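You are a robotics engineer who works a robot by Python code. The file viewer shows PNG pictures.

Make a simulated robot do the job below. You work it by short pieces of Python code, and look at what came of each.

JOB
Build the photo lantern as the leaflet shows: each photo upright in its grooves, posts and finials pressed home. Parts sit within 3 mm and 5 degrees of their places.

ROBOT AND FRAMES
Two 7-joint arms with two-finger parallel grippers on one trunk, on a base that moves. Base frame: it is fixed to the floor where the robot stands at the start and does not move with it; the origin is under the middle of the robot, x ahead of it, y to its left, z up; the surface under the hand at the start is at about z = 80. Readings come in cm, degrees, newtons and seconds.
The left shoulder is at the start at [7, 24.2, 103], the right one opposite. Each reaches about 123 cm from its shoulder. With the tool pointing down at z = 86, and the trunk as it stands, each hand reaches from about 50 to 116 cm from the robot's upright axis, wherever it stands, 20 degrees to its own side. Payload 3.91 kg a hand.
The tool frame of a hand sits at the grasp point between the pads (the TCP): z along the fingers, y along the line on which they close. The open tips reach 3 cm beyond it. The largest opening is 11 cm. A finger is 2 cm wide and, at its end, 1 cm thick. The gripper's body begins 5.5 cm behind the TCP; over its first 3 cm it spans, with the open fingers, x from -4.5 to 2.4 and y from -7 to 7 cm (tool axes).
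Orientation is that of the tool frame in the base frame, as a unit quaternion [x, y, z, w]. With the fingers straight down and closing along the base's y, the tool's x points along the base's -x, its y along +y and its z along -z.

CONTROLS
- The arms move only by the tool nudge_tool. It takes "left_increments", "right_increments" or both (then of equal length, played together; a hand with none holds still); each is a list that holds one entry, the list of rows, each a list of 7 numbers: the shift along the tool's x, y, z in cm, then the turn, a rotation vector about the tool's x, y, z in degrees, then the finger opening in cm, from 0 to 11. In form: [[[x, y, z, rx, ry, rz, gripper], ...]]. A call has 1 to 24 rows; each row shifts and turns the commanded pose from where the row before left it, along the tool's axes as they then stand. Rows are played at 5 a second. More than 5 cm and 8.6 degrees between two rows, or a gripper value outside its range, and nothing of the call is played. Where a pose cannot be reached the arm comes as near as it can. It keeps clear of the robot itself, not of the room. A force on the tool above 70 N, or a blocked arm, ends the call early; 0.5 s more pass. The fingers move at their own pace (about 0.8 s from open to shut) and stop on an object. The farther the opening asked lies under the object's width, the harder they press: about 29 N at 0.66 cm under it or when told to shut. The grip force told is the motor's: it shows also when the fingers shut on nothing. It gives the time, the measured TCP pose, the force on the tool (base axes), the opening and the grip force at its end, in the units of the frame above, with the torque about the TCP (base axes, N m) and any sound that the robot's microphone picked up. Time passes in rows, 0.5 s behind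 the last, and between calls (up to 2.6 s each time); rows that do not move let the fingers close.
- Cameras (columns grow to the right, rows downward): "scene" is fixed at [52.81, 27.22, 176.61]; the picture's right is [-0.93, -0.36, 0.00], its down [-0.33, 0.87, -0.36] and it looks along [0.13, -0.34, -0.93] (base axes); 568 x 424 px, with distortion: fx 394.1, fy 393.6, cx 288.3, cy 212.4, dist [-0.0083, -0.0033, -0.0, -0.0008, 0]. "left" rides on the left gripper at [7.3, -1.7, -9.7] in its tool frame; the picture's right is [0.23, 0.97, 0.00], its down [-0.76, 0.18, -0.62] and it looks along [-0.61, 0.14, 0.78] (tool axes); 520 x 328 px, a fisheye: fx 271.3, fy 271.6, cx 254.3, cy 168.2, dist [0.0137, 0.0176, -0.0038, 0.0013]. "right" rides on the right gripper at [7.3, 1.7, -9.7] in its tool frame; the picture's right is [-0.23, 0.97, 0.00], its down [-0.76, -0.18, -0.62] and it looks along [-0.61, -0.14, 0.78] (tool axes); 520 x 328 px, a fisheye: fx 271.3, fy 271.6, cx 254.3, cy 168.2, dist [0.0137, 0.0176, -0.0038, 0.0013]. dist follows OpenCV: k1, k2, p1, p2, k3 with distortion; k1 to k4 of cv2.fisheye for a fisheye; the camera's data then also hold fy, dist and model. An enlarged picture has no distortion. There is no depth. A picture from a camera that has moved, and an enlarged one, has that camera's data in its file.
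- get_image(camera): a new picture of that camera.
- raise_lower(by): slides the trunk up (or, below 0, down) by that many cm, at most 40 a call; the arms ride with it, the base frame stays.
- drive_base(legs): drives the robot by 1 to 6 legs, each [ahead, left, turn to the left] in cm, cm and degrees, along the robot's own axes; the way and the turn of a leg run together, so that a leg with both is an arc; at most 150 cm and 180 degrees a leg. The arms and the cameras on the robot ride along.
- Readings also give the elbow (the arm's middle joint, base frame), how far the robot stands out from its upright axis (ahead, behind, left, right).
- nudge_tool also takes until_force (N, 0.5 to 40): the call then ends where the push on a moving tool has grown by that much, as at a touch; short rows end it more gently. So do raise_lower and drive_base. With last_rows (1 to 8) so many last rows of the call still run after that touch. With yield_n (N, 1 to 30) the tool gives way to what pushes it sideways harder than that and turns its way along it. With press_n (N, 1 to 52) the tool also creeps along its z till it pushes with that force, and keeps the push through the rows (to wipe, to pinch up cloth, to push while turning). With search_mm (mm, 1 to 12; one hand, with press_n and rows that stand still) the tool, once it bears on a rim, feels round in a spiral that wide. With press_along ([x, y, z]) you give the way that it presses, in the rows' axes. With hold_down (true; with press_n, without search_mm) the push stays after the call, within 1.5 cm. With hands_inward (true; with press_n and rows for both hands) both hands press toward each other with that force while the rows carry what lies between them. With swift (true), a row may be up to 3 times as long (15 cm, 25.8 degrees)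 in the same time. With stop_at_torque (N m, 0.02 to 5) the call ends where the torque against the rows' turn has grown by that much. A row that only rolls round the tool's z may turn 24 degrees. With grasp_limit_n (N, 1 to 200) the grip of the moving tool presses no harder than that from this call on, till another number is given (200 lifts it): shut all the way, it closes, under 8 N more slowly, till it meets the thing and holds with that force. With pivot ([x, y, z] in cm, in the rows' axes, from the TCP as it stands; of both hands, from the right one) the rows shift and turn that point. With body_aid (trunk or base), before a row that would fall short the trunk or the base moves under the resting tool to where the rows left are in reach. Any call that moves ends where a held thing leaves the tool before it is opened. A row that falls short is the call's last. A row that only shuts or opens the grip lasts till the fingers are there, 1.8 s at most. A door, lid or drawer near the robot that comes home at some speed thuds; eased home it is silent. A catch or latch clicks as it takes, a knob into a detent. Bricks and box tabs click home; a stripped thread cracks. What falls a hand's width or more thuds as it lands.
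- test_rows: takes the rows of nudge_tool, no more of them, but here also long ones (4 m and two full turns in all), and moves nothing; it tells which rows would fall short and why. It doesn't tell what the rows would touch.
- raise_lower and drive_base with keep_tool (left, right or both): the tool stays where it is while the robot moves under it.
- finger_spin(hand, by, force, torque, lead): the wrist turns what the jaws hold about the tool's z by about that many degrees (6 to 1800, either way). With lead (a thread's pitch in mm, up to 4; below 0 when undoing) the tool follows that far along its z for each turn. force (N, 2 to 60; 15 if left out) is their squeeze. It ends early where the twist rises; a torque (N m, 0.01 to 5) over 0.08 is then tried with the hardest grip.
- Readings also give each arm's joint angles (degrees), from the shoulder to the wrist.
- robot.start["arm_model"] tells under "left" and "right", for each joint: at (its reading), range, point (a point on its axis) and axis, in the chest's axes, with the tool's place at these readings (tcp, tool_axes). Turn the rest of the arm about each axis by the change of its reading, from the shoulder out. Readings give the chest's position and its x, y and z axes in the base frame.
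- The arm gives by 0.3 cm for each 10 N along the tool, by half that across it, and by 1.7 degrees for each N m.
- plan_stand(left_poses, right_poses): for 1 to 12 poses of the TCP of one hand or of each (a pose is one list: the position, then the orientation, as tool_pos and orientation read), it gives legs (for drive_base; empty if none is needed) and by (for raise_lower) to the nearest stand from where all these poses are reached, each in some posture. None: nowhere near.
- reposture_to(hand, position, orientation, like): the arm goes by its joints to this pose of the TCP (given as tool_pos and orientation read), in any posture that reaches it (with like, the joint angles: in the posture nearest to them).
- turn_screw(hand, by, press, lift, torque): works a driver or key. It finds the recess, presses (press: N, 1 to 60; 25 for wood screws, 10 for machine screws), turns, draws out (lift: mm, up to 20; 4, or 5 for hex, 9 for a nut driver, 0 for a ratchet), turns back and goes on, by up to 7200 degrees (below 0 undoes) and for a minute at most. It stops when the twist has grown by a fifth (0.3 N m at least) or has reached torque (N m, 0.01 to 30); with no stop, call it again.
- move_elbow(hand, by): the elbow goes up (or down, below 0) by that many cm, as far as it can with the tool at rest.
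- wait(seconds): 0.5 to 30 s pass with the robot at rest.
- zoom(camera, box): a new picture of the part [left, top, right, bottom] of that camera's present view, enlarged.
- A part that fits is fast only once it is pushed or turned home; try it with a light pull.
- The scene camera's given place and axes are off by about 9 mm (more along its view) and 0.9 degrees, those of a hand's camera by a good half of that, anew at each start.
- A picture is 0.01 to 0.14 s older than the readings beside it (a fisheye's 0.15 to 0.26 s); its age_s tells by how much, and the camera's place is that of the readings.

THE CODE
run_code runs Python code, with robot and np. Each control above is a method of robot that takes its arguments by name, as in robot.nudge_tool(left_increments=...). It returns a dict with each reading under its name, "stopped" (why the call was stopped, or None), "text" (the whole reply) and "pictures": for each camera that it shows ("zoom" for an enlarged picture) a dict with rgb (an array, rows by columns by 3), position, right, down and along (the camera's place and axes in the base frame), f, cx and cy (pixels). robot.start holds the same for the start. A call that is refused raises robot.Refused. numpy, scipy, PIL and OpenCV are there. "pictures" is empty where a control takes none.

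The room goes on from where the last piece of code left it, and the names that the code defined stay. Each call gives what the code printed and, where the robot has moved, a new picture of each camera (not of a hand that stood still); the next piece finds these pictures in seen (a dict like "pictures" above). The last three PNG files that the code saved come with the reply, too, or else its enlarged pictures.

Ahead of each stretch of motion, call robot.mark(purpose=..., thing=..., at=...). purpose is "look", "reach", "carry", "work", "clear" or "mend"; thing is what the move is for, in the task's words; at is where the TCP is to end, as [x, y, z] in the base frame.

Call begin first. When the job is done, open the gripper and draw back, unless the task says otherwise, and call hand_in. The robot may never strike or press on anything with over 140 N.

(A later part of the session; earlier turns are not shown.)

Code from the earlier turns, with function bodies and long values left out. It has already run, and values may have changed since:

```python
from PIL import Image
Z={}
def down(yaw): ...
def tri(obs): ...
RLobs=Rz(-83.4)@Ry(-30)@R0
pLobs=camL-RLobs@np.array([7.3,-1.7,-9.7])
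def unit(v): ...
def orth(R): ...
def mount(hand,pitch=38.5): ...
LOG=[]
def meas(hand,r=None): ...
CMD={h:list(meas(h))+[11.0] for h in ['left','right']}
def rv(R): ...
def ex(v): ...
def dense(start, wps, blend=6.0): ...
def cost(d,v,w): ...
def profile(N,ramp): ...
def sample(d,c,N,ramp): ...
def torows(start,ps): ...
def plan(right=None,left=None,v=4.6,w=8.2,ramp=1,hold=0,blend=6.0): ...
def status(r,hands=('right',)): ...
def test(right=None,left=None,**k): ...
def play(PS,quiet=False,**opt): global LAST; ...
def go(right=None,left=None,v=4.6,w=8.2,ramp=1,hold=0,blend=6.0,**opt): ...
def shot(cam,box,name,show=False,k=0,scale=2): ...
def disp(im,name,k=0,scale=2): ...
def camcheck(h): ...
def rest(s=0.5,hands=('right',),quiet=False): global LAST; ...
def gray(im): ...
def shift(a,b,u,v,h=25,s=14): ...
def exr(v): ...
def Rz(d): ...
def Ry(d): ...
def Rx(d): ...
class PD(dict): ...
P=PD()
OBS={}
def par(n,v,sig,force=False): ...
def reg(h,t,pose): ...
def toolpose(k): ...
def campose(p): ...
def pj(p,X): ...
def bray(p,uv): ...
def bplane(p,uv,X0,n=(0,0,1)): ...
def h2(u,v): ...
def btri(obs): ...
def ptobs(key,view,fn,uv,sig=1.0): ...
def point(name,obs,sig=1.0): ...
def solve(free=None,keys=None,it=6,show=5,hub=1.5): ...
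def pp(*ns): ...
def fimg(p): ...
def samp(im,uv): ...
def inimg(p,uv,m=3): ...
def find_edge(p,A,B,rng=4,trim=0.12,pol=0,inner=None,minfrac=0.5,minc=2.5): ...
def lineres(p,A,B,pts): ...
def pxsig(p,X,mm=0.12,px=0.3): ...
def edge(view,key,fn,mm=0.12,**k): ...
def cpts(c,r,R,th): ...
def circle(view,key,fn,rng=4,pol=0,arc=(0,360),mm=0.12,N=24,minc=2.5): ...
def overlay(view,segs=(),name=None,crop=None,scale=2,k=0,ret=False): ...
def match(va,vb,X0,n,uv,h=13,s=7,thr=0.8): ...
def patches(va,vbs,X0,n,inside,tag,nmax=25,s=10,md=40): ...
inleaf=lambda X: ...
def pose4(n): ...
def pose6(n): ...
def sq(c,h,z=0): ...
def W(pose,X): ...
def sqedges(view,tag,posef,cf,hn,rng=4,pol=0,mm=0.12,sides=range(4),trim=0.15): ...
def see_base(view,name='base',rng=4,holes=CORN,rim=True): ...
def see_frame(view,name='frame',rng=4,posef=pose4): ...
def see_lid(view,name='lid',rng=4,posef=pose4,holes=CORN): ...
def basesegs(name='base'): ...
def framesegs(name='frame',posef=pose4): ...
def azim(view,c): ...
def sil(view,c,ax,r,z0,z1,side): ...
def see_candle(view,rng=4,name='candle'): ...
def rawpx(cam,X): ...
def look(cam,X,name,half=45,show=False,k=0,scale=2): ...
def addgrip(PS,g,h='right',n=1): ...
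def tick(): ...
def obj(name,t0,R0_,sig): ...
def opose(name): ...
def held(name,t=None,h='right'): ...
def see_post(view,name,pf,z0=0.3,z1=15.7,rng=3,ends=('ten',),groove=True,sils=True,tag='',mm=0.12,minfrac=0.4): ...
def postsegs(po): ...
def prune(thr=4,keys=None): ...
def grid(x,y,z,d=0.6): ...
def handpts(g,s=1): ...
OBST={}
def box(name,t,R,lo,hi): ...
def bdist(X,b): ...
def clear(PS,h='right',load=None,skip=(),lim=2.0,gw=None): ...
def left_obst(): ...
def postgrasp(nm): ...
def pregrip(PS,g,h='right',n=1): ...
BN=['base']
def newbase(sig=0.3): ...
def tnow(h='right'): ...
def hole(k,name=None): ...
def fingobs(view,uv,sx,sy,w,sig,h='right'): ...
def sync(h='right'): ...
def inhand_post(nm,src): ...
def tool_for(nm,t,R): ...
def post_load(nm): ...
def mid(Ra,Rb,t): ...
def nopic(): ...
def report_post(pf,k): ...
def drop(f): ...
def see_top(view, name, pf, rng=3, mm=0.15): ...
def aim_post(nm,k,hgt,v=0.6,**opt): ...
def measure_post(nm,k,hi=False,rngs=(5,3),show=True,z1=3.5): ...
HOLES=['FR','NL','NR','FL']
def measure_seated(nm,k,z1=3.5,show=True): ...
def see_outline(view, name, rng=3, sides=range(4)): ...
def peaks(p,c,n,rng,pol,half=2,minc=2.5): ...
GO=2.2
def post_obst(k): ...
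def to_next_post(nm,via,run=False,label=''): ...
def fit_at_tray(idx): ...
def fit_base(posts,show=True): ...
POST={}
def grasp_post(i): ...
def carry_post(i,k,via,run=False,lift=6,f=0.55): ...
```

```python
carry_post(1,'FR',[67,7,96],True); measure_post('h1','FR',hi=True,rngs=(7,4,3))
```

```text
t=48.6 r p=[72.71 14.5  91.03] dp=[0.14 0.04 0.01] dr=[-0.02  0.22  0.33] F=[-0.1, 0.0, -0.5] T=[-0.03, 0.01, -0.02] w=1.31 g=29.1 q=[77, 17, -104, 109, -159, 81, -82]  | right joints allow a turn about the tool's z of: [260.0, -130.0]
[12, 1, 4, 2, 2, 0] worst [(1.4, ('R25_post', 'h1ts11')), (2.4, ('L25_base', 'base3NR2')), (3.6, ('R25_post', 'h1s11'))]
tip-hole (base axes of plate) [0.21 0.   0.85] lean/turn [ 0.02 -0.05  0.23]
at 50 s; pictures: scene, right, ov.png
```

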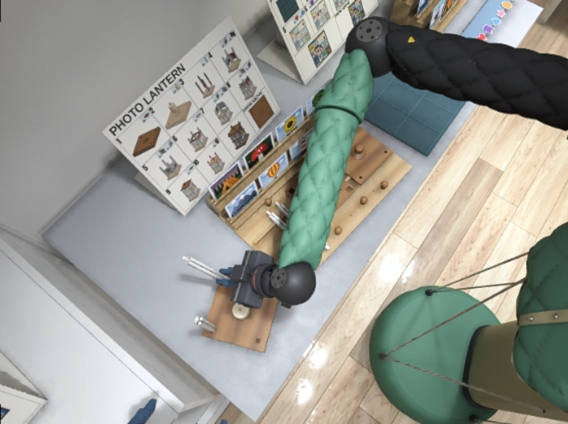

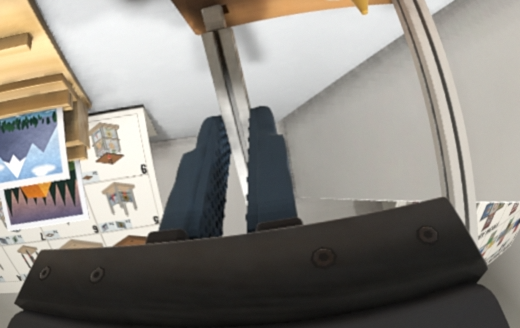

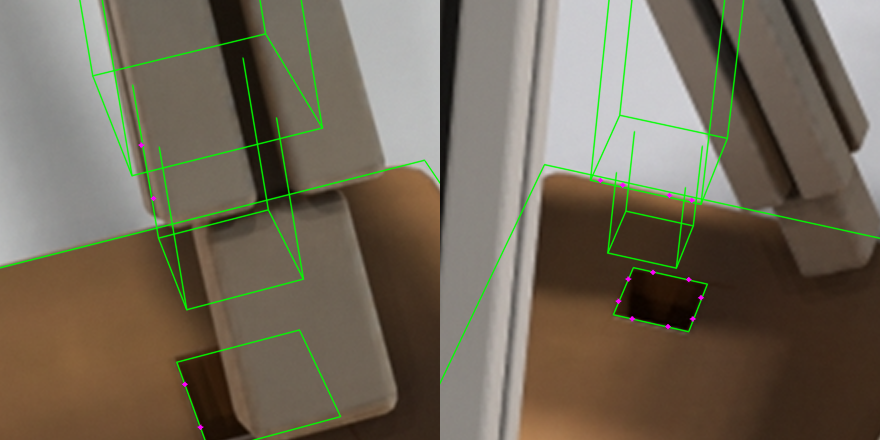

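```python
drop(lambda k:k[0] in('R25_post','L25_lo','L25_hi') and k[1].startswith('h1'))
T,R=toolpose(tnow())
look('left',T+R[:,2]*2,'a',42,True,k=2); look('right',T+R[:,2]*2,'b',60,True,k=2,scale=1); look('scene',T+[4,0,5],'c',47,True,scale=1)
```

```text
at 50 s; pictures: a.png, b.png, c.png
```

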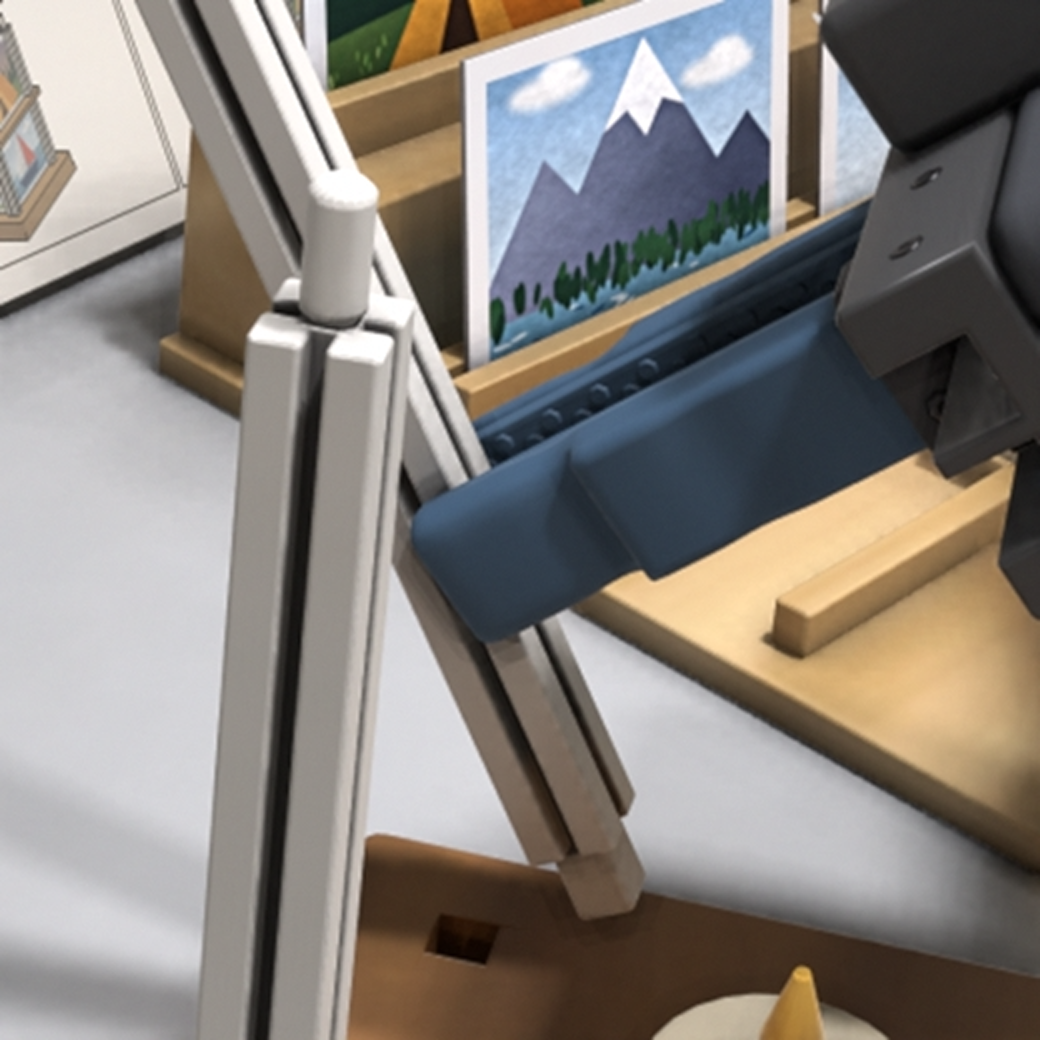

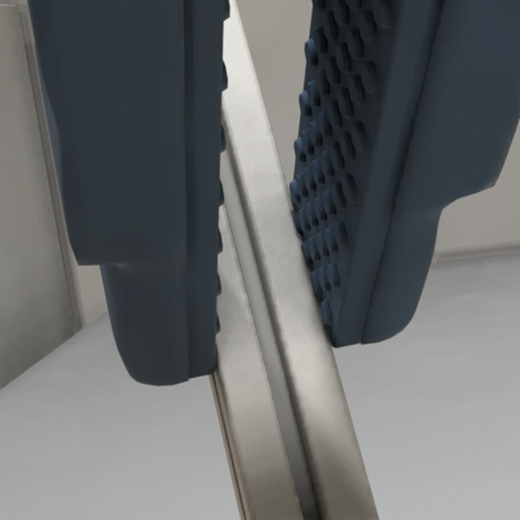

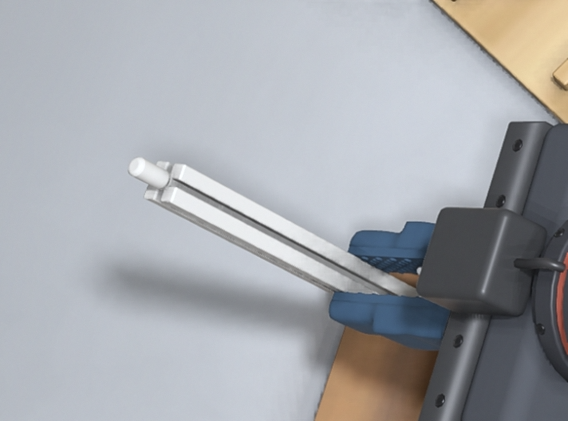

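```python
def unrot(u,v): return np.array([519,519])-h2(u,v)
for n in 'abc': Z['X_'+n]=Z[n]
pin=btri([('X_c',(137,166)),('X_c',(137,166))]) if False else None
T,R=toolpose(tnow())
tipc=R.T@(bplane(Z['X_a'],unrot(603,915),T+R[:,1]*0.45,R[:,1])-T); pin=R.T@(bplane(Z['X_c'],(137,166),T,R[:,1])-T)
up=R.T@(bplane(Z['X_a'],unrot(172,0),T+R[:,1]*0.7,R[:,1])-T); sh=R.T@(bplane(Z['X_a'],unrot(562,860),T+R[:,1]*0.7,R[:,1])-T)
print(tipc,sh,up,pin)
z=unit((up-sh)*[1,0,1]); y=np.array([0,1.,0]); obj('h1b',sh*[1,0,1],np.c_[np.cross(y,z),y,z],[.3,.15,.3,2,2,2]); hp=held('h1b')
for rng in [10,6,3]:
    c=[see_post('R25_post','h1b',hp,z1=3.5,rng=rng*1.5,ends=('ten','sh')),see_post('X_a','h1b',hp,z1=4,rng=rng,ends=('ten','sh')),see_post('X_a','h1b',hp,z0=10.5,z1=13,rng=rng,ends=(),tag='u'),see_post('X_c','h1b',hp,z0=9,z1=15.5,rng=rng/1.5,ends=('top','pin'))]
    solve(free=['h1b'],show=3)
t_,R_=opose('h1b'); print(c,t_,R_,P['h1b']); 
s=-t_[0]/R_[0,2]; print('axis crosses x=0 at s=%.2f z=%.2f'%(s,t_[2]+s*R_[2,2]),'angle',np.degrees(np.arctan2(-R_[2,2],-R_[0,2])))
t,Rw=hp(); print('world',t,rv(pose4(BN[-1])[1].T@Rw))
Image.fromarray(np.hstack([overlay('X_a',postsegs(hp()),k=2,scale=1,ret=True),overlay('R25_post',postsegs(hp()),k=2,scale=1,ret=True)])).save('ov.png')
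```

```text
[5.99 0.45 4.56] [4.81 0.7  4.43] [-8.82  0.7   1.63] [-12.28  -0.     0.32]
fit: 27 obs, rms 4.39 worst [(('X_a', 'h1bus-1-1'), 22.5), (('R25_post', 'h1bg0-1-1'), 2.6), (('X_c', 'h1bs11'), 1.8)]
fit: 31 obs, rms 0.76 worst [(('X_c', 'h1btop0-11'), 2.0), (('R25_post', 'h1bts-1-1'), 1.6), (('X_c', 'h1bs11'), 1.6)]
fit: 33 obs, rms 0.74 worst [(('X_c', 'h1btop0-11'), 2.0), (('X_c', 'h1bs11'), 1.7), (('X_c', 'h1btop0-1-1'), 1.6)]
[9, 12, 4, 8] [4.87 0.   4.27] [[-0.2  -0.01 -0.98]
 [-0.02  1.   -0.01]
 [ 0.98  0.02 -0.2 ]] [ 0.06  0.   -0.16  0.87  0.26  0.52]
axis crosses x=0 at s=4.97 z=3.29 angle 11.351440918371665
world [72.85 14.52 84.58] [-0.03 28.76 -0.79]
at 50 s; pictures: ov.png
```

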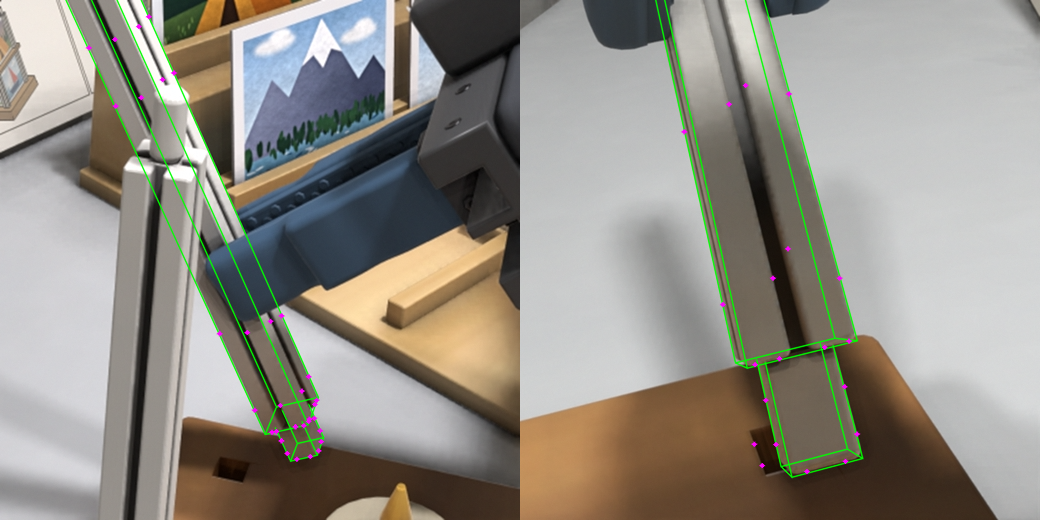

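```python
t,Rw=hp(); u=Rw[:,2]
RLg=np.c_[Rw[:,1],Rw[:,0],-u]; print(RLg,np.linalg.det(RLg))
OBST.pop('lefthand'); pr,Rr=meas('right'); box('rightbody',pr,Rr,[-4.6,-7,-25],[2.4,7,-5.5]); box('rightfing',pr,Rr,[-1,-2.2,-5.5],[1,2.2,3])
box('heldpost',t,Rw,[-.7,-.7,-1.2],[.7,.7,17.3]); sync('left'); pl,Rl=CMD['left'][:2]
wp=[(np.array([79,26,109]),mid(Rl,RLg,0.6),4.5,6),(t+u*25,RLg,4.5,2),(t+u*21.5,RLg,4.5)]
PS=plan(left=wp,ramp=2,hold=2); clear(PS,'left',lim=4); test(left=wp)
pv=hole('FR')+[0,0,14.8]; RLv=pose4(BN[-1])[1]@np.array([[0,1,0],[1,0,0],[0,0,-1.]])
wp2=wp+[(t+u*14.8,RLg,4.5,0.1),(pv+[0,0,2],RLv,0,0.1),(pv,RLv,0)]; test(left=wp2); nopic()
```

```text
[[-0.1   0.87 -0.48]
 [ 0.99  0.09 -0.05]
 [-0.   -0.48 -0.88]] 1.0000000000000007
12 rows; near: [(('finger', 'heldpost'), (1.93, 9))]
9 rows: every row is in reach
14 rows: every row is in reach
at 50 s; pictures: scene
```

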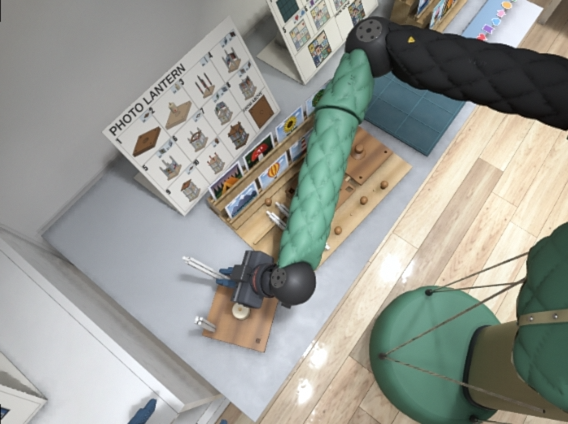

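```python
robot.mark(purpose='mend',thing='post 2',at=(t+u*14.8).tolist())
wp=[(np.array([79,26,109]),mid(Rl,RLg,0.6),4.0,6),(t+u*24,RLg,4.0,2.5),(t+u*14.8,RLg,4.0)]
PS=plan(left=wp,ramp=3,hold=2); clear(PS,'left',lim=3)
r=play(PS); rest(1.0,('left','right')); tick(); hp=held('h1b'); T=len(LOG)
look('left',t+u*13,'L%d_top'%T,70,True); look('right',t,'R%d_post'%T,60); look('scene',t+u*10,'S%d'%T,47,True,scale=1)
```

```text
14 rows; near: [(('finger', 'heldpost'), (1.3, 13))]
t=53.4 l p=[80.13 15.3  97.63] dp=[ 0.2  -0.    0.07] dr=[ 0.17 -0.13  0.03] F=[0.1, -0.8, -0.4] T=[0.01, 0.03, 0.02] w=4.02 g=0.0 q=[81, 34, -90, 84, 106, -100, -33]  | left joints allow a turn about the tool's z of: [140.0, -210.0]
t=54.4 l p=[80.14 15.3  97.61] dp=[ 0.21 -0.    0.05] dr=[ 0.17 -0.13  0.03] F=[-0.5, 0.2, 0.4] T=[0.04, 0.03, -0.02] w=4.02 g=0.0 q=[81, 34, -90, 84, 106, -100, -33] r p=[72.75 14.48 91.01] dp=[ 0.18  0.02 -0.01] dr=[-0.02  0.22  0.33] F=[0.6, -1.0, -0.8] T=[-0.02, -0.03, -0.04] w=1.31 g=28.9 q=[77, 17, -104, 109, -159, 81, -82]
at 54 s; pictures: scene, left, L27_top.png, S27.png
```

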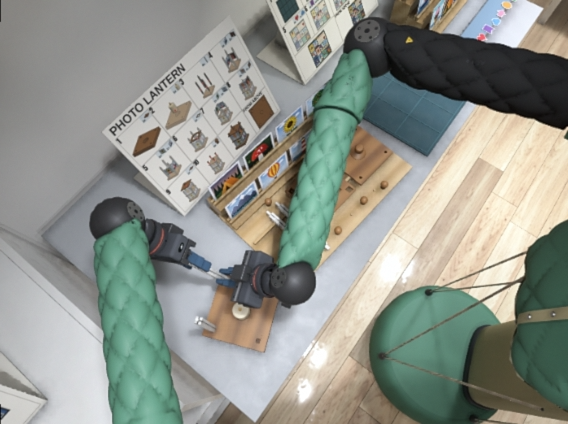

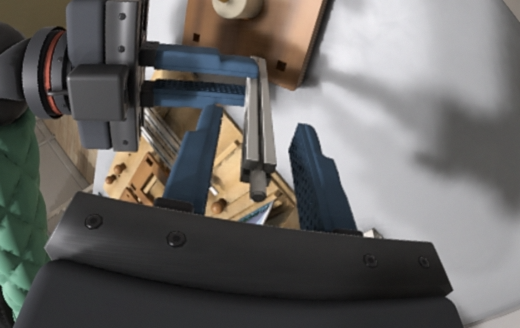

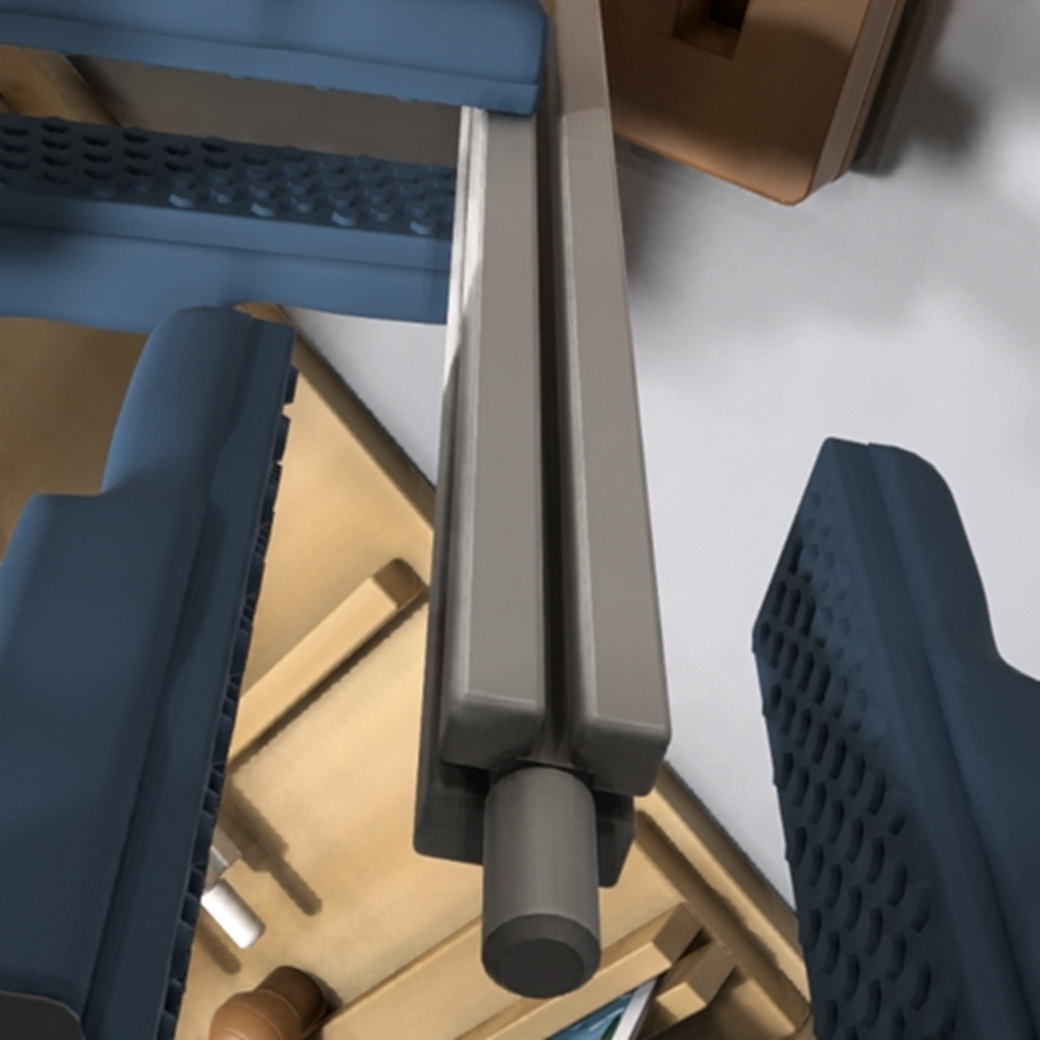

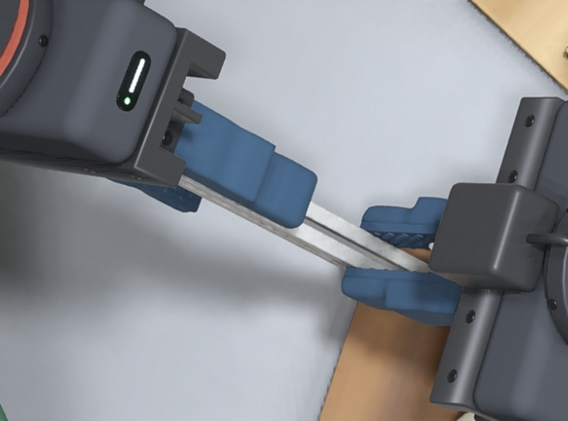

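```python
tnow('left')
fingobs('L27_top',(293,325),1,-1,4.02,2,'left'); fingobs('L27_top',(830,437),1,1,4.02,2,'left')
t_,R_=opose('h1b'); obj('h1c',t_,R_,[.2,.05,.2,.5,3,.5]); hp=held('h1c')
look('left',pose4(BN[-1])[0],'L27_base',70)
for rng in [12,6,3]:
    c=[see_post('R27_post','h1c',hp,z1=3.5,rng=rng,ends=('ten','sh')),see_post('L27_top','h1c',hp,z0=10.5,z1=15.5,rng=rng*1.5,ends=('pin',)),see_post('S27','h1c',hp,z0=7,z1=11,rng=rng/2,ends=()),see_base('L27_base',BN[-1],rng,['FR'],False),see_outline('L27_base',BN[-1],rng)]
    solve(free=['h1c',tnow('left')],show=None)
solve(show=4); prune(); pp('left','right','h1c',tnow('left'),'ftip')
t,Rw=hp(); u=Rw[:,2]; pl,Rl=toolpose(tnow('left'))
print(c,'post axis in left tool at s=12,15.8:',Rl.T@(t+u*12-pl),Rl.T@(t+u*15.8-pl),'turn',rv(Rl.T@np.c_[Rw[:,1],Rw[:,0],-u]))
overlay('L27_top',postsegs(hp()),name='ov',scale=1)
```

```text
fit: 747 obs, rms 0.69 worst [(('Lbase', 'baseFL2'), 4.0), (('R8_post', 'h0s11'), 3.7), (('R3_lid', 'lidNR'), 3.0), (('S6_base', 'base1NL0'), 2.8)]
  left [0.279, -0.227, -0.344, -0.741, -0.229, 0.179] +- [0.03, 0.02, 0.03, 0.03, 0.04, 0.03]
  right [-0.61, 0.499, 0.609, -0.126, 0.461, -0.356] +- [0.02, 0.02, 0.03, 0.04, 0.04, 0.03]
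  h1c [0.008, -0.001, 0.009, 0.572, -0.125, 0.125] +- [0.02, 0.02, 0.04, 0.28, 0.15, 0.14]
  d_left27 [-0.101, -0.02, 0.012, -0.003, 0.072, -0.006] +- [0.02, 0.02, 0.03, 0.06, 0.06, 0.07]
  ftip [0.94, 0.088, 2.976] +- [0.03, 0.02, 0.06]
[9, 5, 4, 4, 1] post axis in left tool at s=12,15.8: [ 0.01 -0.05  2.95] [ 0.01 -0.05 -0.85] turn [-0.05 -0.13  0.68]
at 54 s; pictures: ov.png
```

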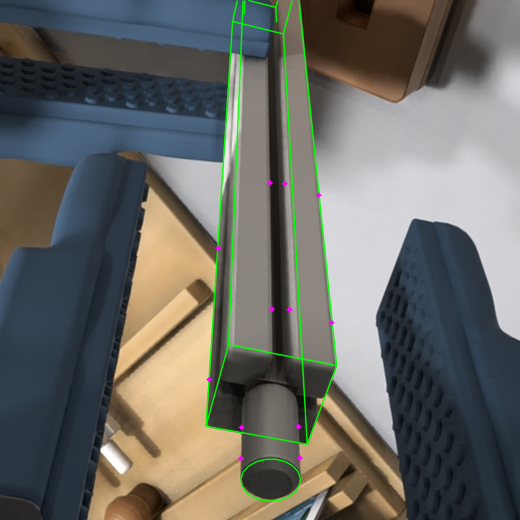

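```python
sync('left'); p,R,_=CMD['left']
r=play({'left':[(p,R,0.0)]}); 
assert 1.2<r['left_grip_width']<1.5
sync(); p0,Ra=CMD['right'][:2]; back=-pose4(BN[-1])[1][:,0]
PS=pregrip(plan(right=[(p0+back*6+[0,0,0.5],Ra,2.6)],v=3,hold=1),2.6)
robot.mark(purpose='mend',thing='post 2',at=(p0+back*6).tolist())
r=play(PS); rest(0.5,('left','right')); tick()
pl,Rl=toolpose(tnow('left')); obj('h1d',Rl.T@(t-pl),Rl.T@Rw,[.3,.1,.2,.5,1.5,1]); hp=held('h1d',h='left'); T=len(LOG)
look('left',t+u*9,'L%d_top'%T,80); look('right',t+u*2,'R%d_post'%T,60); look('right',t+u*9,'R%d_hi'%T,70)
for rng in [12,6,3]:
    c=[see_post('R%d_post'%T,'h1d',hp,z1=6,rng=rng,ends=('ten','sh')),see_post('L%d_top'%T,'h1d',hp,z0=2,z1=10,rng=rng,ends=('pin',),groove=False),see_base('R%d_post'%T,BN[-1],rng,['FR'],False),see_base('L%d_top'%T,BN[-1],rng,['FR'],False)]
    solve(free=['h1d',tnow('left'),tnow()],show=2)
print(c,opose('h1d'))
Image.fromarray(np.hstack([overlay('L%d_top'%T,postsegs(hp()),scale=1,ret=True),overlay('R%d_post'%T,postsegs(hp()),k=2,scale=1,ret=True)])).save('ov.png')
```

```text
t=55.1 l p=[79.93 15.12 97.64] dp=[-0.11 -0.16  0.02] dr=[-0.18 -0.06 -0.03] F=[-0.5, -0.1, -0.3] T=[0.02, -0.05, -0.05] w=1.35 g=29.1 q=[81, 34, -90, 84, 106, -100, -33]  | left joints allow a turn about the tool's z of: [140.0, -210.0]
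t=57.2 r p=[66.81 13.86 91.48] dp=[ 0.02  0.08 -0.03] dr=[-0.05 -0.16 -0.4 ] F=[0.0, 0.7, -0.4] T=[-0.01, -0.03, 0.03] w=2.61 g=0.1 q=[77, 17, -105, 116, -160, 88, -78]  | right joints allow a turn about the tool's z of: [260.0, -140.0]
t=57.7 l p=[79.93 15.12 97.64] dp=[-0.11 -0.16  0.02] dr=[-0.1   0.02 -0.05] F=[0.7, 0.4, 0.8] T=[0.0, 0.04, 0.01] w=1.35 g=28.5 q=[81, 34, -90, 84, 106, -100, -33] r p=[66.81 13.86 91.47] dp=[ 0.02  0.08 -0.04] dr=[-0.05 -0.16 -0.4 ] F=[0.1, -0.3, 0.3] T=[0.02, 0.0, 0.03] w=2.61 g=0.1 q=[77, 17, -105, 116, -160, 88, -78]  
fit: 17 obs, rms 2.96 worst [(('L30_top', 'h1ds11'), 13.0), (('R30_post', 'base3FR3'), 2.2)]
fit: 17 obs, rms 2.70 worst [(('L30_top', 'h1ds11'), 11.3), (('R30_post', 'h1dts-1-1'), 2.2)]
fit: 16 obs, rms 0.86 worst [(('R30_post', 'base3FR3'), 2.2), (('R30_post', 'h1dts-1-1'), 2.1)]
[8, 1, 3, 4] (array([ 0.02,  0.19, 14.84]), array([[-0.06,  1.  ,  0.  ],
       [ 1.  ,  0.06, -0.  ],
       [-0.  ,  0.  , -1.  ]]))
at 58 s; pictures: scene, right, left, ov.png
```

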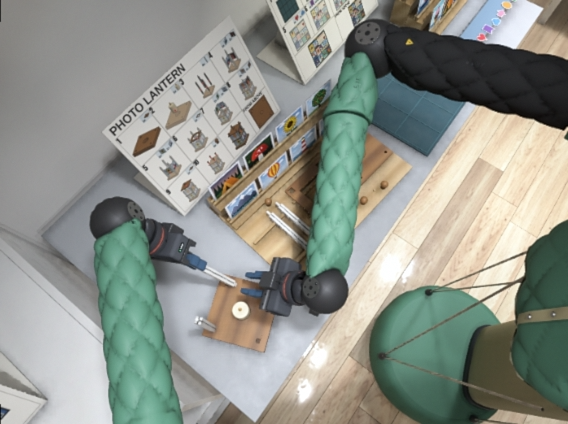

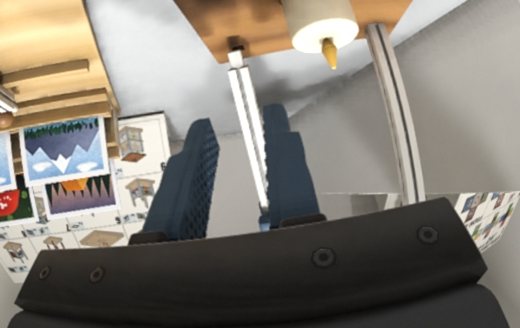

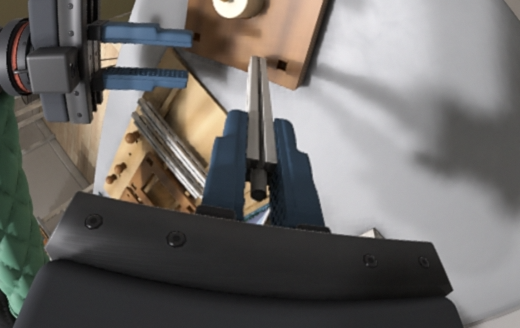

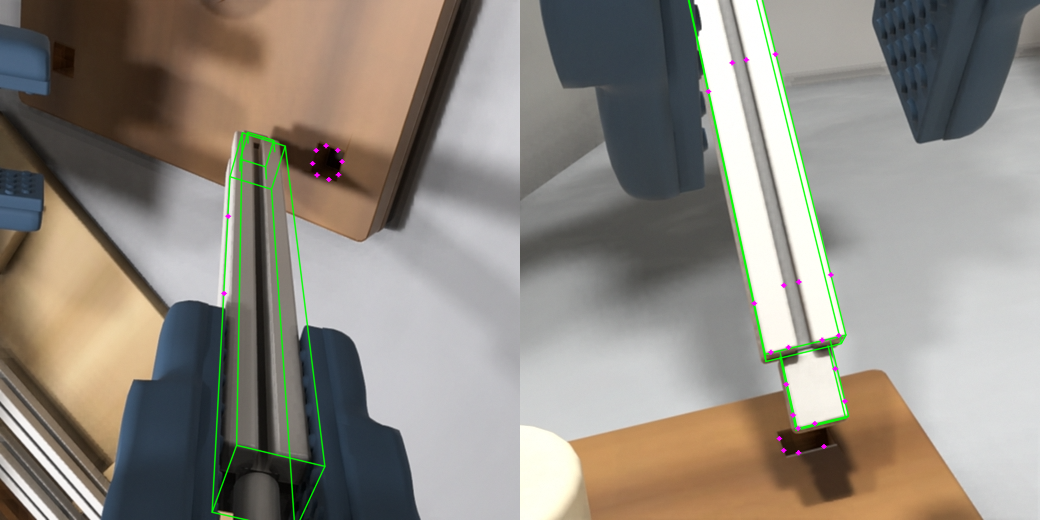

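```python
drop(lambda k:k[1].startswith('h1d'))
obj('h1d',[0,0,14.85],np.array([[0,1,0],[1,0,0],[0,0,-1.]]),[.3,.06,.2,.2,1.5,.3]); hp=held('h1d',h='left')
for rng in [10,5,3]:
    c=[see_post('R%d_post'%T,'h1d',hp,z1=6,rng=rng,ends=('ten','sh')),see_post('L%d_top'%T,'h1d',hp,z0=2,z1=10,rng=min(rng,5),ends=('pin',)),see_base('R%d_post'%T,BN[-1],rng,['FR'],False),see_base('L%d_top'%T,BN[-1],rng,['FR'],False)]
    solve(free=['h1d',tnow('left'),tnow()],show=2)
print(c,P['h1d'],P[tnow('left')])
sync('left'); ph,Rh=tool_for('h1d',hole('FR')+[0,0,1.2+0.7],pose4(BN[-1])[1]); pl,Rl=CMD['left'][:2]
pr,Rr=meas('right'); box('rightbody',pr,Rr,[-4.6,-7,-25],[2.4,7,-5.5]); box('rightfing',pr,Rr,[-1,-2.8,-5.5],[1,2.8,3]); OBST.pop('heldpost')
wp=[]
for f in (0.33,0.67,1):
    Rm=mid(Rl,Rh,f); t0=W(hp(),[0,0,0]); tm=t0*(1-f)+(hole('FR')+[0,0,1.9])*f+[0,0,0.6*np.sin(np.pi*f)]
    wp.append((tm-Rm@opose('h1d')[0],Rm,0.0,2))
PS=plan(left=wp,w=6,ramp=2,hold=2); clear(PS,'left',load=post_load('h1d'),gw=1.4,lim=3); test(left=wp)
overlay('L%d_top'%T,postsegs(hp()),scale=1,name='ov')
```

```text
fit: 16 obs, rms 2.13 worst [(('R30_post', 'h1ds-1-1'), 6.4), (('R30_post', 'h1dts-1-1'), 4.6)]
fit: 18 obs, rms 2.21 worst [(('L30_top', 'h1ds-1-1'), 4.7), (('R30_post', 'h1ds11'), 4.5)]
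fit: 18 obs, rms 2.27 worst [(('R30_post', 'h1ds11'), 5.2), (('L30_top', 'h1ds-1-1'), 5.1)]
[7, 3, 4, 4] [ 0.05  0.03  0.02 -0.11 -0.13  0.4 ] [ 0.04  0.08 -0.03  0.01 -0.04 -0.05]
9 rows; near: [(('load', 'base'), (0.69, 8)), (('load', 'table'), (2.89, 6))]
5 rows: every row is in reach
at 58 s; pictures: scene, ov.png
```

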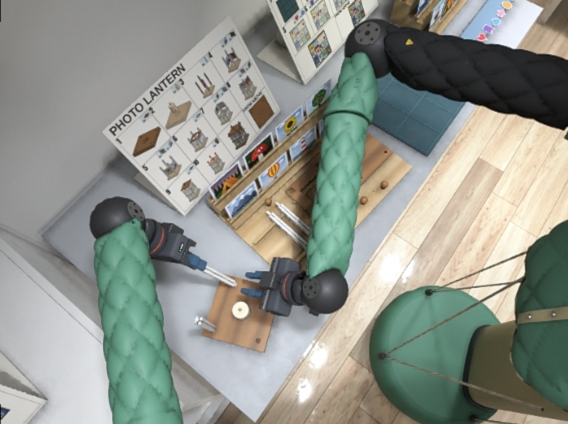

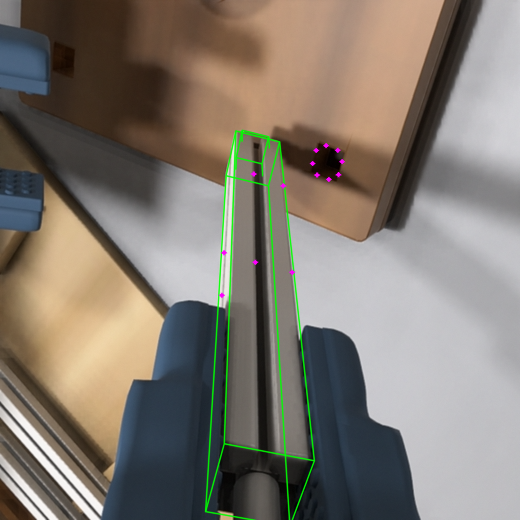

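```python
drop(lambda k:k[1].startswith('h1d'))
robot.mark(purpose='carry',thing='post 2',at=(ph-[0,0,1.9]).tolist())
r=play(PS); rest(1.0,('left','right'))
def measure_left_post(nm,k,rngs=(8,4,3)):
    tick(); T=len(LOG); hp=held(nm,h='left'); Bn=BN[-1]; t,R=hp()
    look('left',t-R[:,2]*0.3,'L%d_lo'%T,40); look('left',t+R[:,2]*13,'L%d_top'%T,70); look('right',t+R[:,2]*1.5,'R%d_post'%T,55); look('scene',t+R[:,2]*5,'S%d'%T,47)
    look('left',hole('NR'),'L%d_NR'%T,40)
    for rng in rngs:
        c=[see_post('R%d_post'%T,nm,hp,z1=6,rng=rng,ends=('ten','sh')),see_post('L%d_lo'%T,nm,hp,z0=0.3,z1=6,rng=rng,ends=('sh',)),see_post('L%d_top'%T,nm,hp,z0=12,z1=15.5,rng=rng*1.5,ends=('pin',),sils=False),
           see_post('S%d'%T,nm,hp,z1=10,rng=min(rng,4),ends=('sh',)),see_base('R%d_post'%T,Bn,rng,[k],False),see_outline('L%d_lo'%T,Bn,rng),see_base('L%d_NR'%T,Bn,rng,['NR'],False),see_outline('R%d_post'%T,Bn,rng)]
        res=solve(free=[nm,tnow('left'),tnow()],keys=[kk for kk in OBS if kk[0] in Z and Z[kk[0]]['t']==T],show=None)
    print(c,P[nm],'worst',sorted([(round(float(abs(v).max()),1),kk) for kk,v in res.items()])[-3:]); report_post(hp,k)
    ims=[]
    for v,hw,kk in (('R%d_post'%T,110,2),('L%d_lo'%T,110,0),('S%d'%T,110,0)):
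        u=np.clip(pj(Z[v],t-R[:,2]*0.7),hw,np.array(Z[v]['rgb'].shape[1::-1])-hw).astype(int)
        ims.append(overlay(v,postsegs(hp())+basesegs(Bn),crop=(u[0]-hw,u[1]-hw,u[0]+hw,u[1]+hw),k=kk,ret=True))
    Image.fromarray(np.hstack(ims)).save('ov.png')
obj('h1d',[0,0,14.85],np.array([[0,1,0],[1,0,0],[0,0,-1.]]),[.3,.2,.2,.6,1.5,.6]); measure_left_post('h1d','FR')
```

```text
t=59.6 l p=[74.28 14.56 98.97] dp=[-0.21 -0.05  0.01] dr=[0.04 0.05 0.11] F=[-0.5, -0.5, -0.1] T=[-0.02, 0.0, -0.01] w=1.35 g=29.1 q=[83, 42, -92, 107, 83, -85, -17]  | left joints allow a turn about the tool's z of: [150.0, -190.0]
t=60.6 l p=[74.27 14.57 98.97] dp=[-0.22 -0.04  0.01] dr=[0.04 0.05 0.11] F=[0.3, 0.5, -0.1] T=[0.01, 0.0, -0.01] w=1.35 g=28.7 q=[83, 42, -92, 107, 83, -85, -17] r p=[66.81 13.86 91.48] dp=[ 0.02  0.08 -0.03] dr=[-0.05 -0.16 -0.4 ] F=[-0.8, -0.7, 0.0] T=[0.02, -0.03, 0.01] w=2.61 g=0.1 q=[76, 17, -105, 115, -161, 87, -78]  
[9, 5, 3, 7, 4, 2, 1, 2] [ 0.1   0.02 -0.02 -0.28 -0.39  0.14] worst [(1.1, ('S32', 'h1dsh0-11')), (1.2, ('R32_post', 'h1dg0-1-1')), (1.4, ('R32_post', 'base3out21'))]
tip-hole (base axes of plate) [-0.18  0.03  0.75] lean/turn [-0.24 -0.15  0.37]
at 61 s; pictures: scene, left, ov.png
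```

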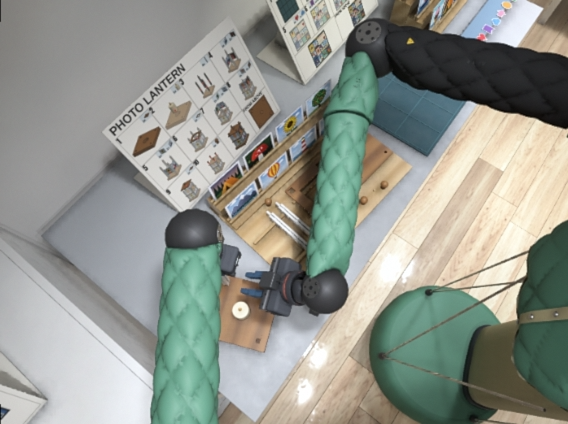

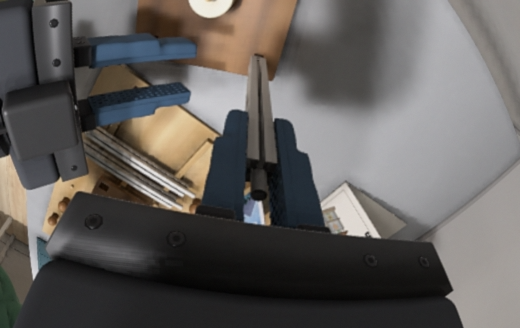

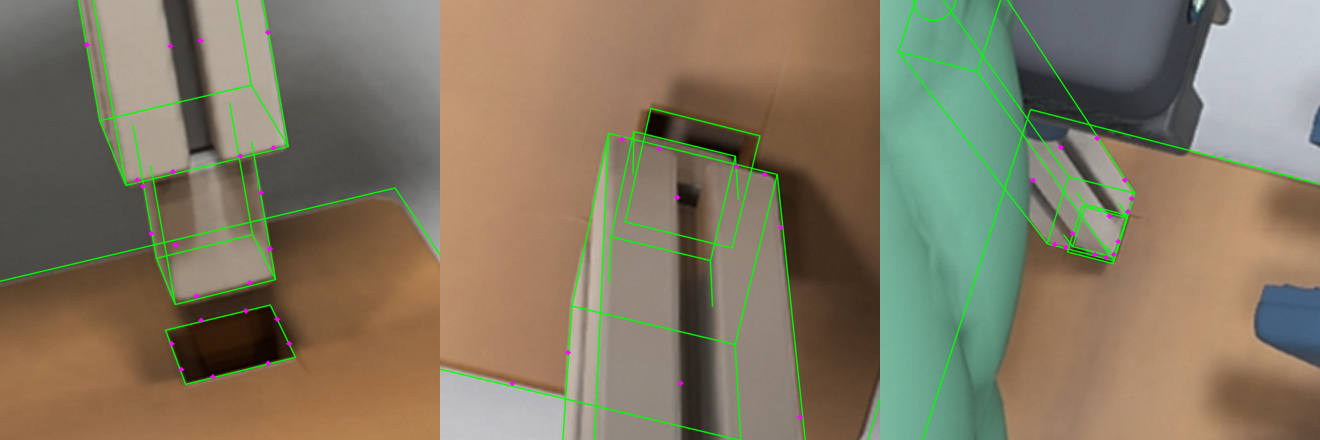

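```python
def aim_left(nm,k,hgt,v=0.6,**opt):
    sync('left'); p,R=tool_for(nm,hole(k)+[0,0,1.2+hgt],pose4(BN[-1])[1])
    return go(left=[(p,R,0.0)],v=v,hold=2,**opt)
r=aim_left('h1d','FR',0.25); rest(quiet=True); measure_left_post('h1d','FR',(5,3))
```

```text
t=61.5 l p=[74.68 14.68 98.59] dp=[0.12 0.18 0.12] dr=[-0.37 -0.   -0.2 ] F=[0.0, 0.1, -0.5] T=[0.0, 0.02, -0.02] w=1.35 g=29.3 q=[83, 42, -92, 107, 83, -85, -18]  | left joints allow a turn about the tool's z of: [150.0, -190.0]
[9, 5, 3, 7, 2, 2, 1, 2] [ 0.06  0.02  0.1  -0.2  -0.18  0.36] worst [(1.3, ('R34_post', 'base3out21')), (1.5, ('R34_post', 'h1ds11')), (1.6, ('R34_post', 'h1dg0-1-1'))]
tip-hole (base axes of plate) [0.11 0.01 0.24] lean/turn [-0.08  0.2  -0.34]
at 62 s; pictures: scene, left, ov.png
```

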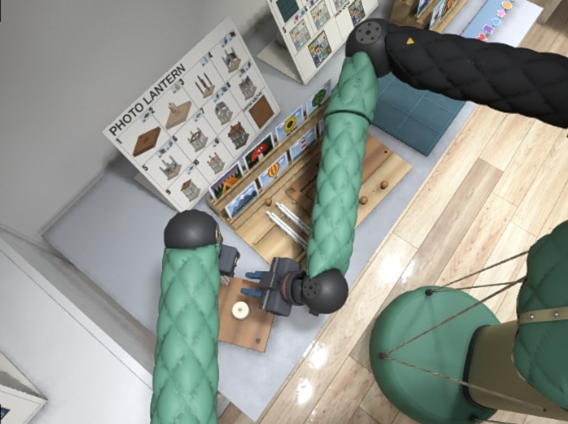

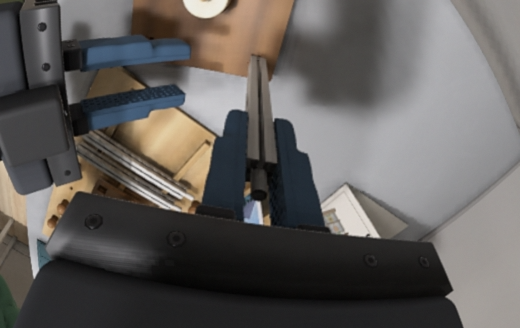

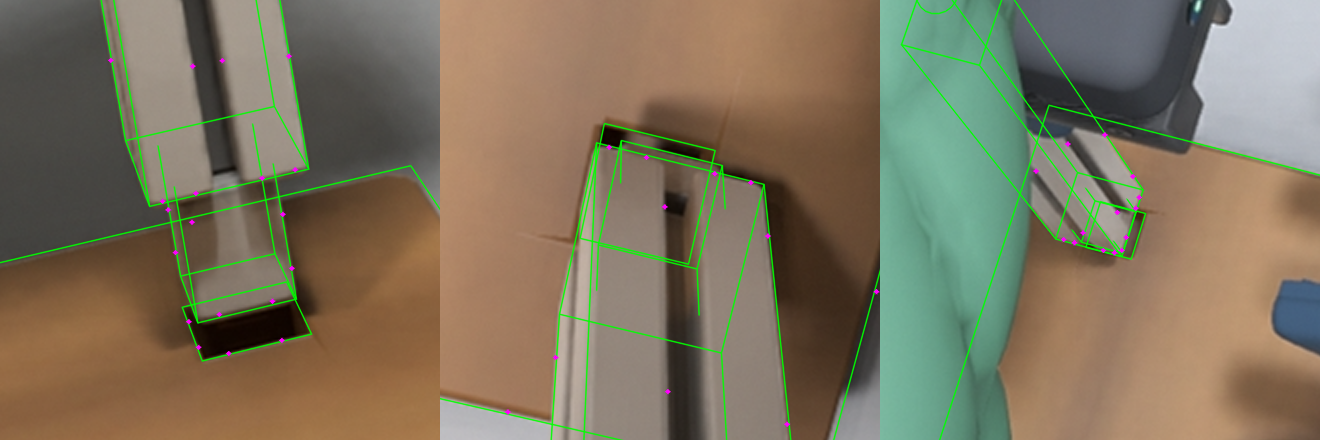

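```python
robot.mark(purpose='work',thing='post 2',at=(meas('left')[0]-[0,0,1.45]).tolist())
sync('left'); p,R,_=CMD['left']; ax=pose4(BN[-1])[1][:,0]; d=-0.08*ax
PS={'left':[(p+d+[0,0,-0.05],R,0.0),(p+d+[0,0,-0.1],R,0.0)]+[(p+d+[0,0,-z],R,0.0) for z in np.arange(0.25,1.8,0.15)]}
r=play(PS,until_force=6); rest(0.5,('left',))
tick(); report_post(held('h1d',h='left'),'FR')
look('right',hole('FR')+[0,0,1],'a',40,True,k=2,scale=1)
```

```text
t=65.3 l p=[74.59 14.45 97.16] dp=[-0.01 -0.18  0.32] dr=[-0.05 -0.41  0.08] F=[0.0, 0.0, 1.1] T=[-0.06, -0.02, -0.02] w=1.35 g=29.1 q=[82, 42, -92, 107, 81, -84, -18] 
STOPPED: stopped in row 13 (left hand): the force on the tool changed by as much as was asked; the commanded pose now lies on the row's line, as far along as the tool got | left joints allow a turn about the tool's z of: [150.0, -190.0] / heard: snap / stopped in row 13 (left hand): the force on the tool changed by as much as was asked; the commanded pose now lies on the row's line, as far along as the tool got
t=65.8 l p=[74.59 14.45 97.16] dp=[0. 0. 0.] dr=[-0.01  0.16  0.  ] F=[-0.8, 1.2, 1.5] T=[-0.05, -0.03, 0.02] w=1.35 g=28.9 q=[82, 42, -92, 107, 82, -84, -18]  
tip-hole (base axes of plate) [ 0.06 -0.19 -1.19] lean/turn [-0.17 -0.04 -0.26]
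at 66 s; pictures: scene, left, a.png
```

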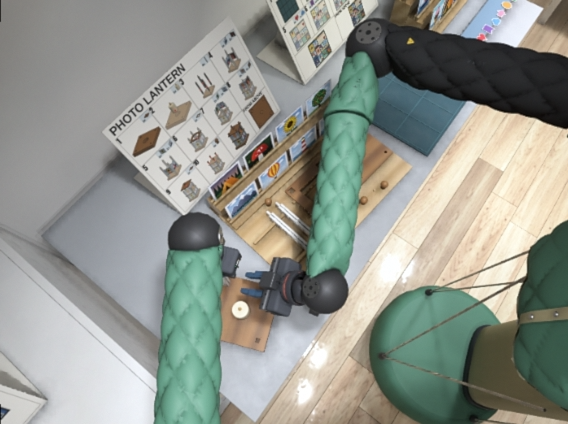

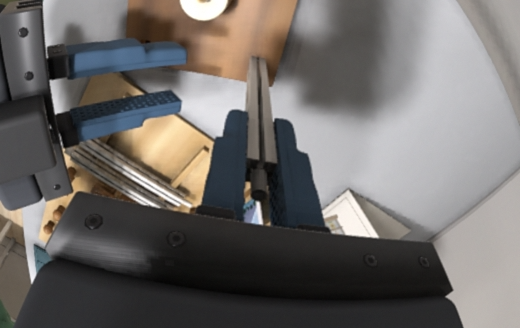

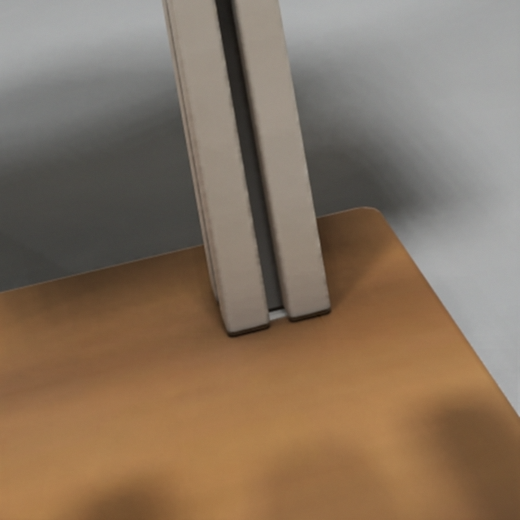

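```python
HOLES.remove('FR'); post_obst('FR'); OBST.pop('rightbody'); OBST.pop('rightfing')
ZG=1.85; LG=6.3; GO=2.05
sync('left'); pl,Rl=CMD['left'][:2]
wl=[(pl+[0,0,8],Rl,3.0,3),(np.array([70,29,109]),mid(Rl,RLobs,0.5),11,6),(pLobs,RLobs,11)]
sync(); p0,Ra=CMD['right'][:2]; pg_,Rg=postgrasp('tp2')
wr=[(np.array([63.5,6,94]),mid(Ra,Rg,0.4),2.6,6),(pg_+[0,0,7],mid(Ra,Rg,0.93),GO,3),(pg_+[0,0,2.8],Rg,GO)]
PS=plan(right=wr,left=wl,ramp=2,hold=2); PS=pregrip(pregrip(PS,3.0,'left'),2.6,'right')
clear(PS,'left',lim=3); clear(PS,'right',lim=3); test(right=wr,left=wl)
dmin=min(np.min(np.linalg.norm((a[0]+np.vstack(list(handpts(3).values()))[::7]@a[1].T)[:,None]-(b[0]+np.vstack(list(handpts(3,-1).values()))[::7]@b[1].T)[None],axis=2)) for a,b in zip(PS['right'],PS['left'])); print('hands apart',dmin); nopic()
```

```text
17 rows; near: [(('finger', 'postFR'), (0.71, 1))]
17 rows; near: [(('finger', 'tp2'), (0.59, 14)), (('finger', 'tp3'), (0.84, 16)), (('finger', 'candle'), (1.99, 0)), (('finger', 'tray'), (2.91, 14))]
13 rows: every row is in reach
hands apart 4.516625849176976
at 66 s; pictures: scene
```

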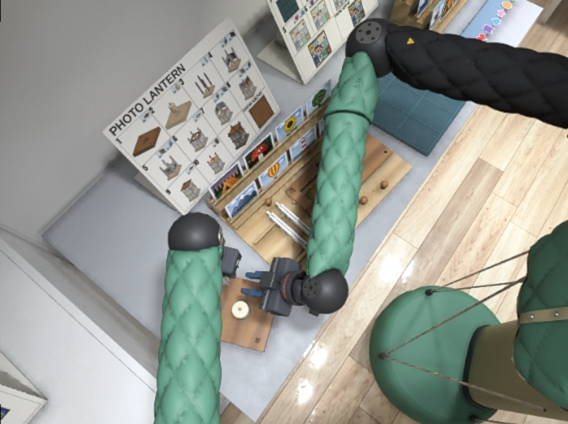

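```python
robot.mark(purpose='clear',thing='post 2',at=(pl+[0,0,8]).tolist()); play({'left':PS['left'][:1]},quiet=True)
robot.mark(purpose='reach',thing='post 3',at=pg_.tolist()); r=play({h:PS[h][1:] for h in PS}); rest(1.0,quiet=True); tick(); left_obst()
def fit_base(posts,show=True):
    T=len(LOG); Bn=newbase()
    shot('scene',[195,277,290,348],'S%d_base'%T); look('left',pose4(Bn)[0],'L%d_base'%T,55)
    for k in posts: look('left',hole(k)+[0,0,12.5],'L%d_%s'%(T,k),45); look('scene',hole(k)+[0,0,10],'S%d_%s'%(T,k),47)
    look('left',W(opose('tp3'),[0,0,8]),'L%d_tray'%T,40)
    for rng in [6,3,2.5]:
        c=[see_base('S%d_base'%T,Bn,rng,HOLES,rim=False),see_base('L%d_base'%T,Bn,rng,HOLES,rim=False),see_outline('S%d_base'%T,Bn,rng),see_outline('L%d_base'%T,Bn,rng)]
        res=solve(free=[Bn,tnow('left')],show=None)
    print(c,'base',P[Bn],P[tnow('left')])
    for k in posts:
        wn='post%s_%d'%(k,T); obj(wn,hole(k),pose4(Bn)[1],[.04,.04,.1,2,2,1]); pf=lambda wn=wn: opose(wn); POST[k]=wn; S='S%d_%s'%(T,k)
        for j,rng in enumerate((9,4,3)):
            c=[see_post('L%d_%s'%(T,k),wn,pf,z0=8,z1=15.5,rng=rng,ends=('pin',) if j else ()),see_post('L%d_base'%T,wn,pf,z1=6,rng=3,ends=('sh',)),see_top(S,wn,pf,rng=min(rng,4)),see_post(S,wn,pf,z0=1,z1=15,rng=3,ends=(),groove=False)]
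            solve(free=[wn],show=None)
        t,R=pf(); Rb=pose4(Bn)[1]; print(k,c,'shoulder-hole',Rb.T@(t-hole(k)),'top-hole',Rb.T@(t+R[:,2]*15.8-hole(k)),'lean/turn',rv(Rb.T@R))
    if show: overlay('S%d_base'%T,basesegs(Bn)+sum([postsegs(opose(POST[k]))[:2] for k in posts],[]),name='ov',scale=1)
fit_at_tray([2,3]); fit_base(['FL','FR'])
```

```text
t=70.0 r p=[63.45 -2.51 86.56] dp=[-0.2  -0.02 -0.18] dr=[0.06 0.03 0.11] F=[-0.7, 0.1, 0.1] T=[0.0, 0.0, -0.04] w=2.07 g=0.1 q=[63, 33, -83, 98, -74, 88, -96] l p=[ 66.25  41.2  108.46] dp=[-0.02  0.1   0.21] dr=[ 0.19  0.   -0.05] F=[0.0, -0.2, 0.2] T=[0.0, 0.02, 0.01] w=10.97 g=0.0 q=[75, 78, -77, 114, 109, -70, -52]  | left joints allow a turn about the tool's z of: [120.0, -220.0] / right joints allow a turn about the tool's z of: [300.0, -70.0]
[9, 8] max res 1.1 delta [ 0.01  0.03  0.02  0.    0.   -0.03]
[8, 8, 4, 5] base [68.54 19.38 82.19  6.7 ] [ 0.02  0.03  0.01  0.03 -0.01  0.03]
FL [5, 5, 4, 2] shoulder-hole [ 0.02 -0.03 -0.04] top-hole [ 0.03 -0.03 15.76] lean/turn [-0.01  0.06 -0.42]
FR [6, 6, 4, 2] shoulder-hole [ 0.02 -0.   -0.08] top-hole [ 0.03 -0.03 15.72] lean/turn [0.11 0.04 0.5 ]
at 71 s; pictures: scene, right, left, ov.png
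```

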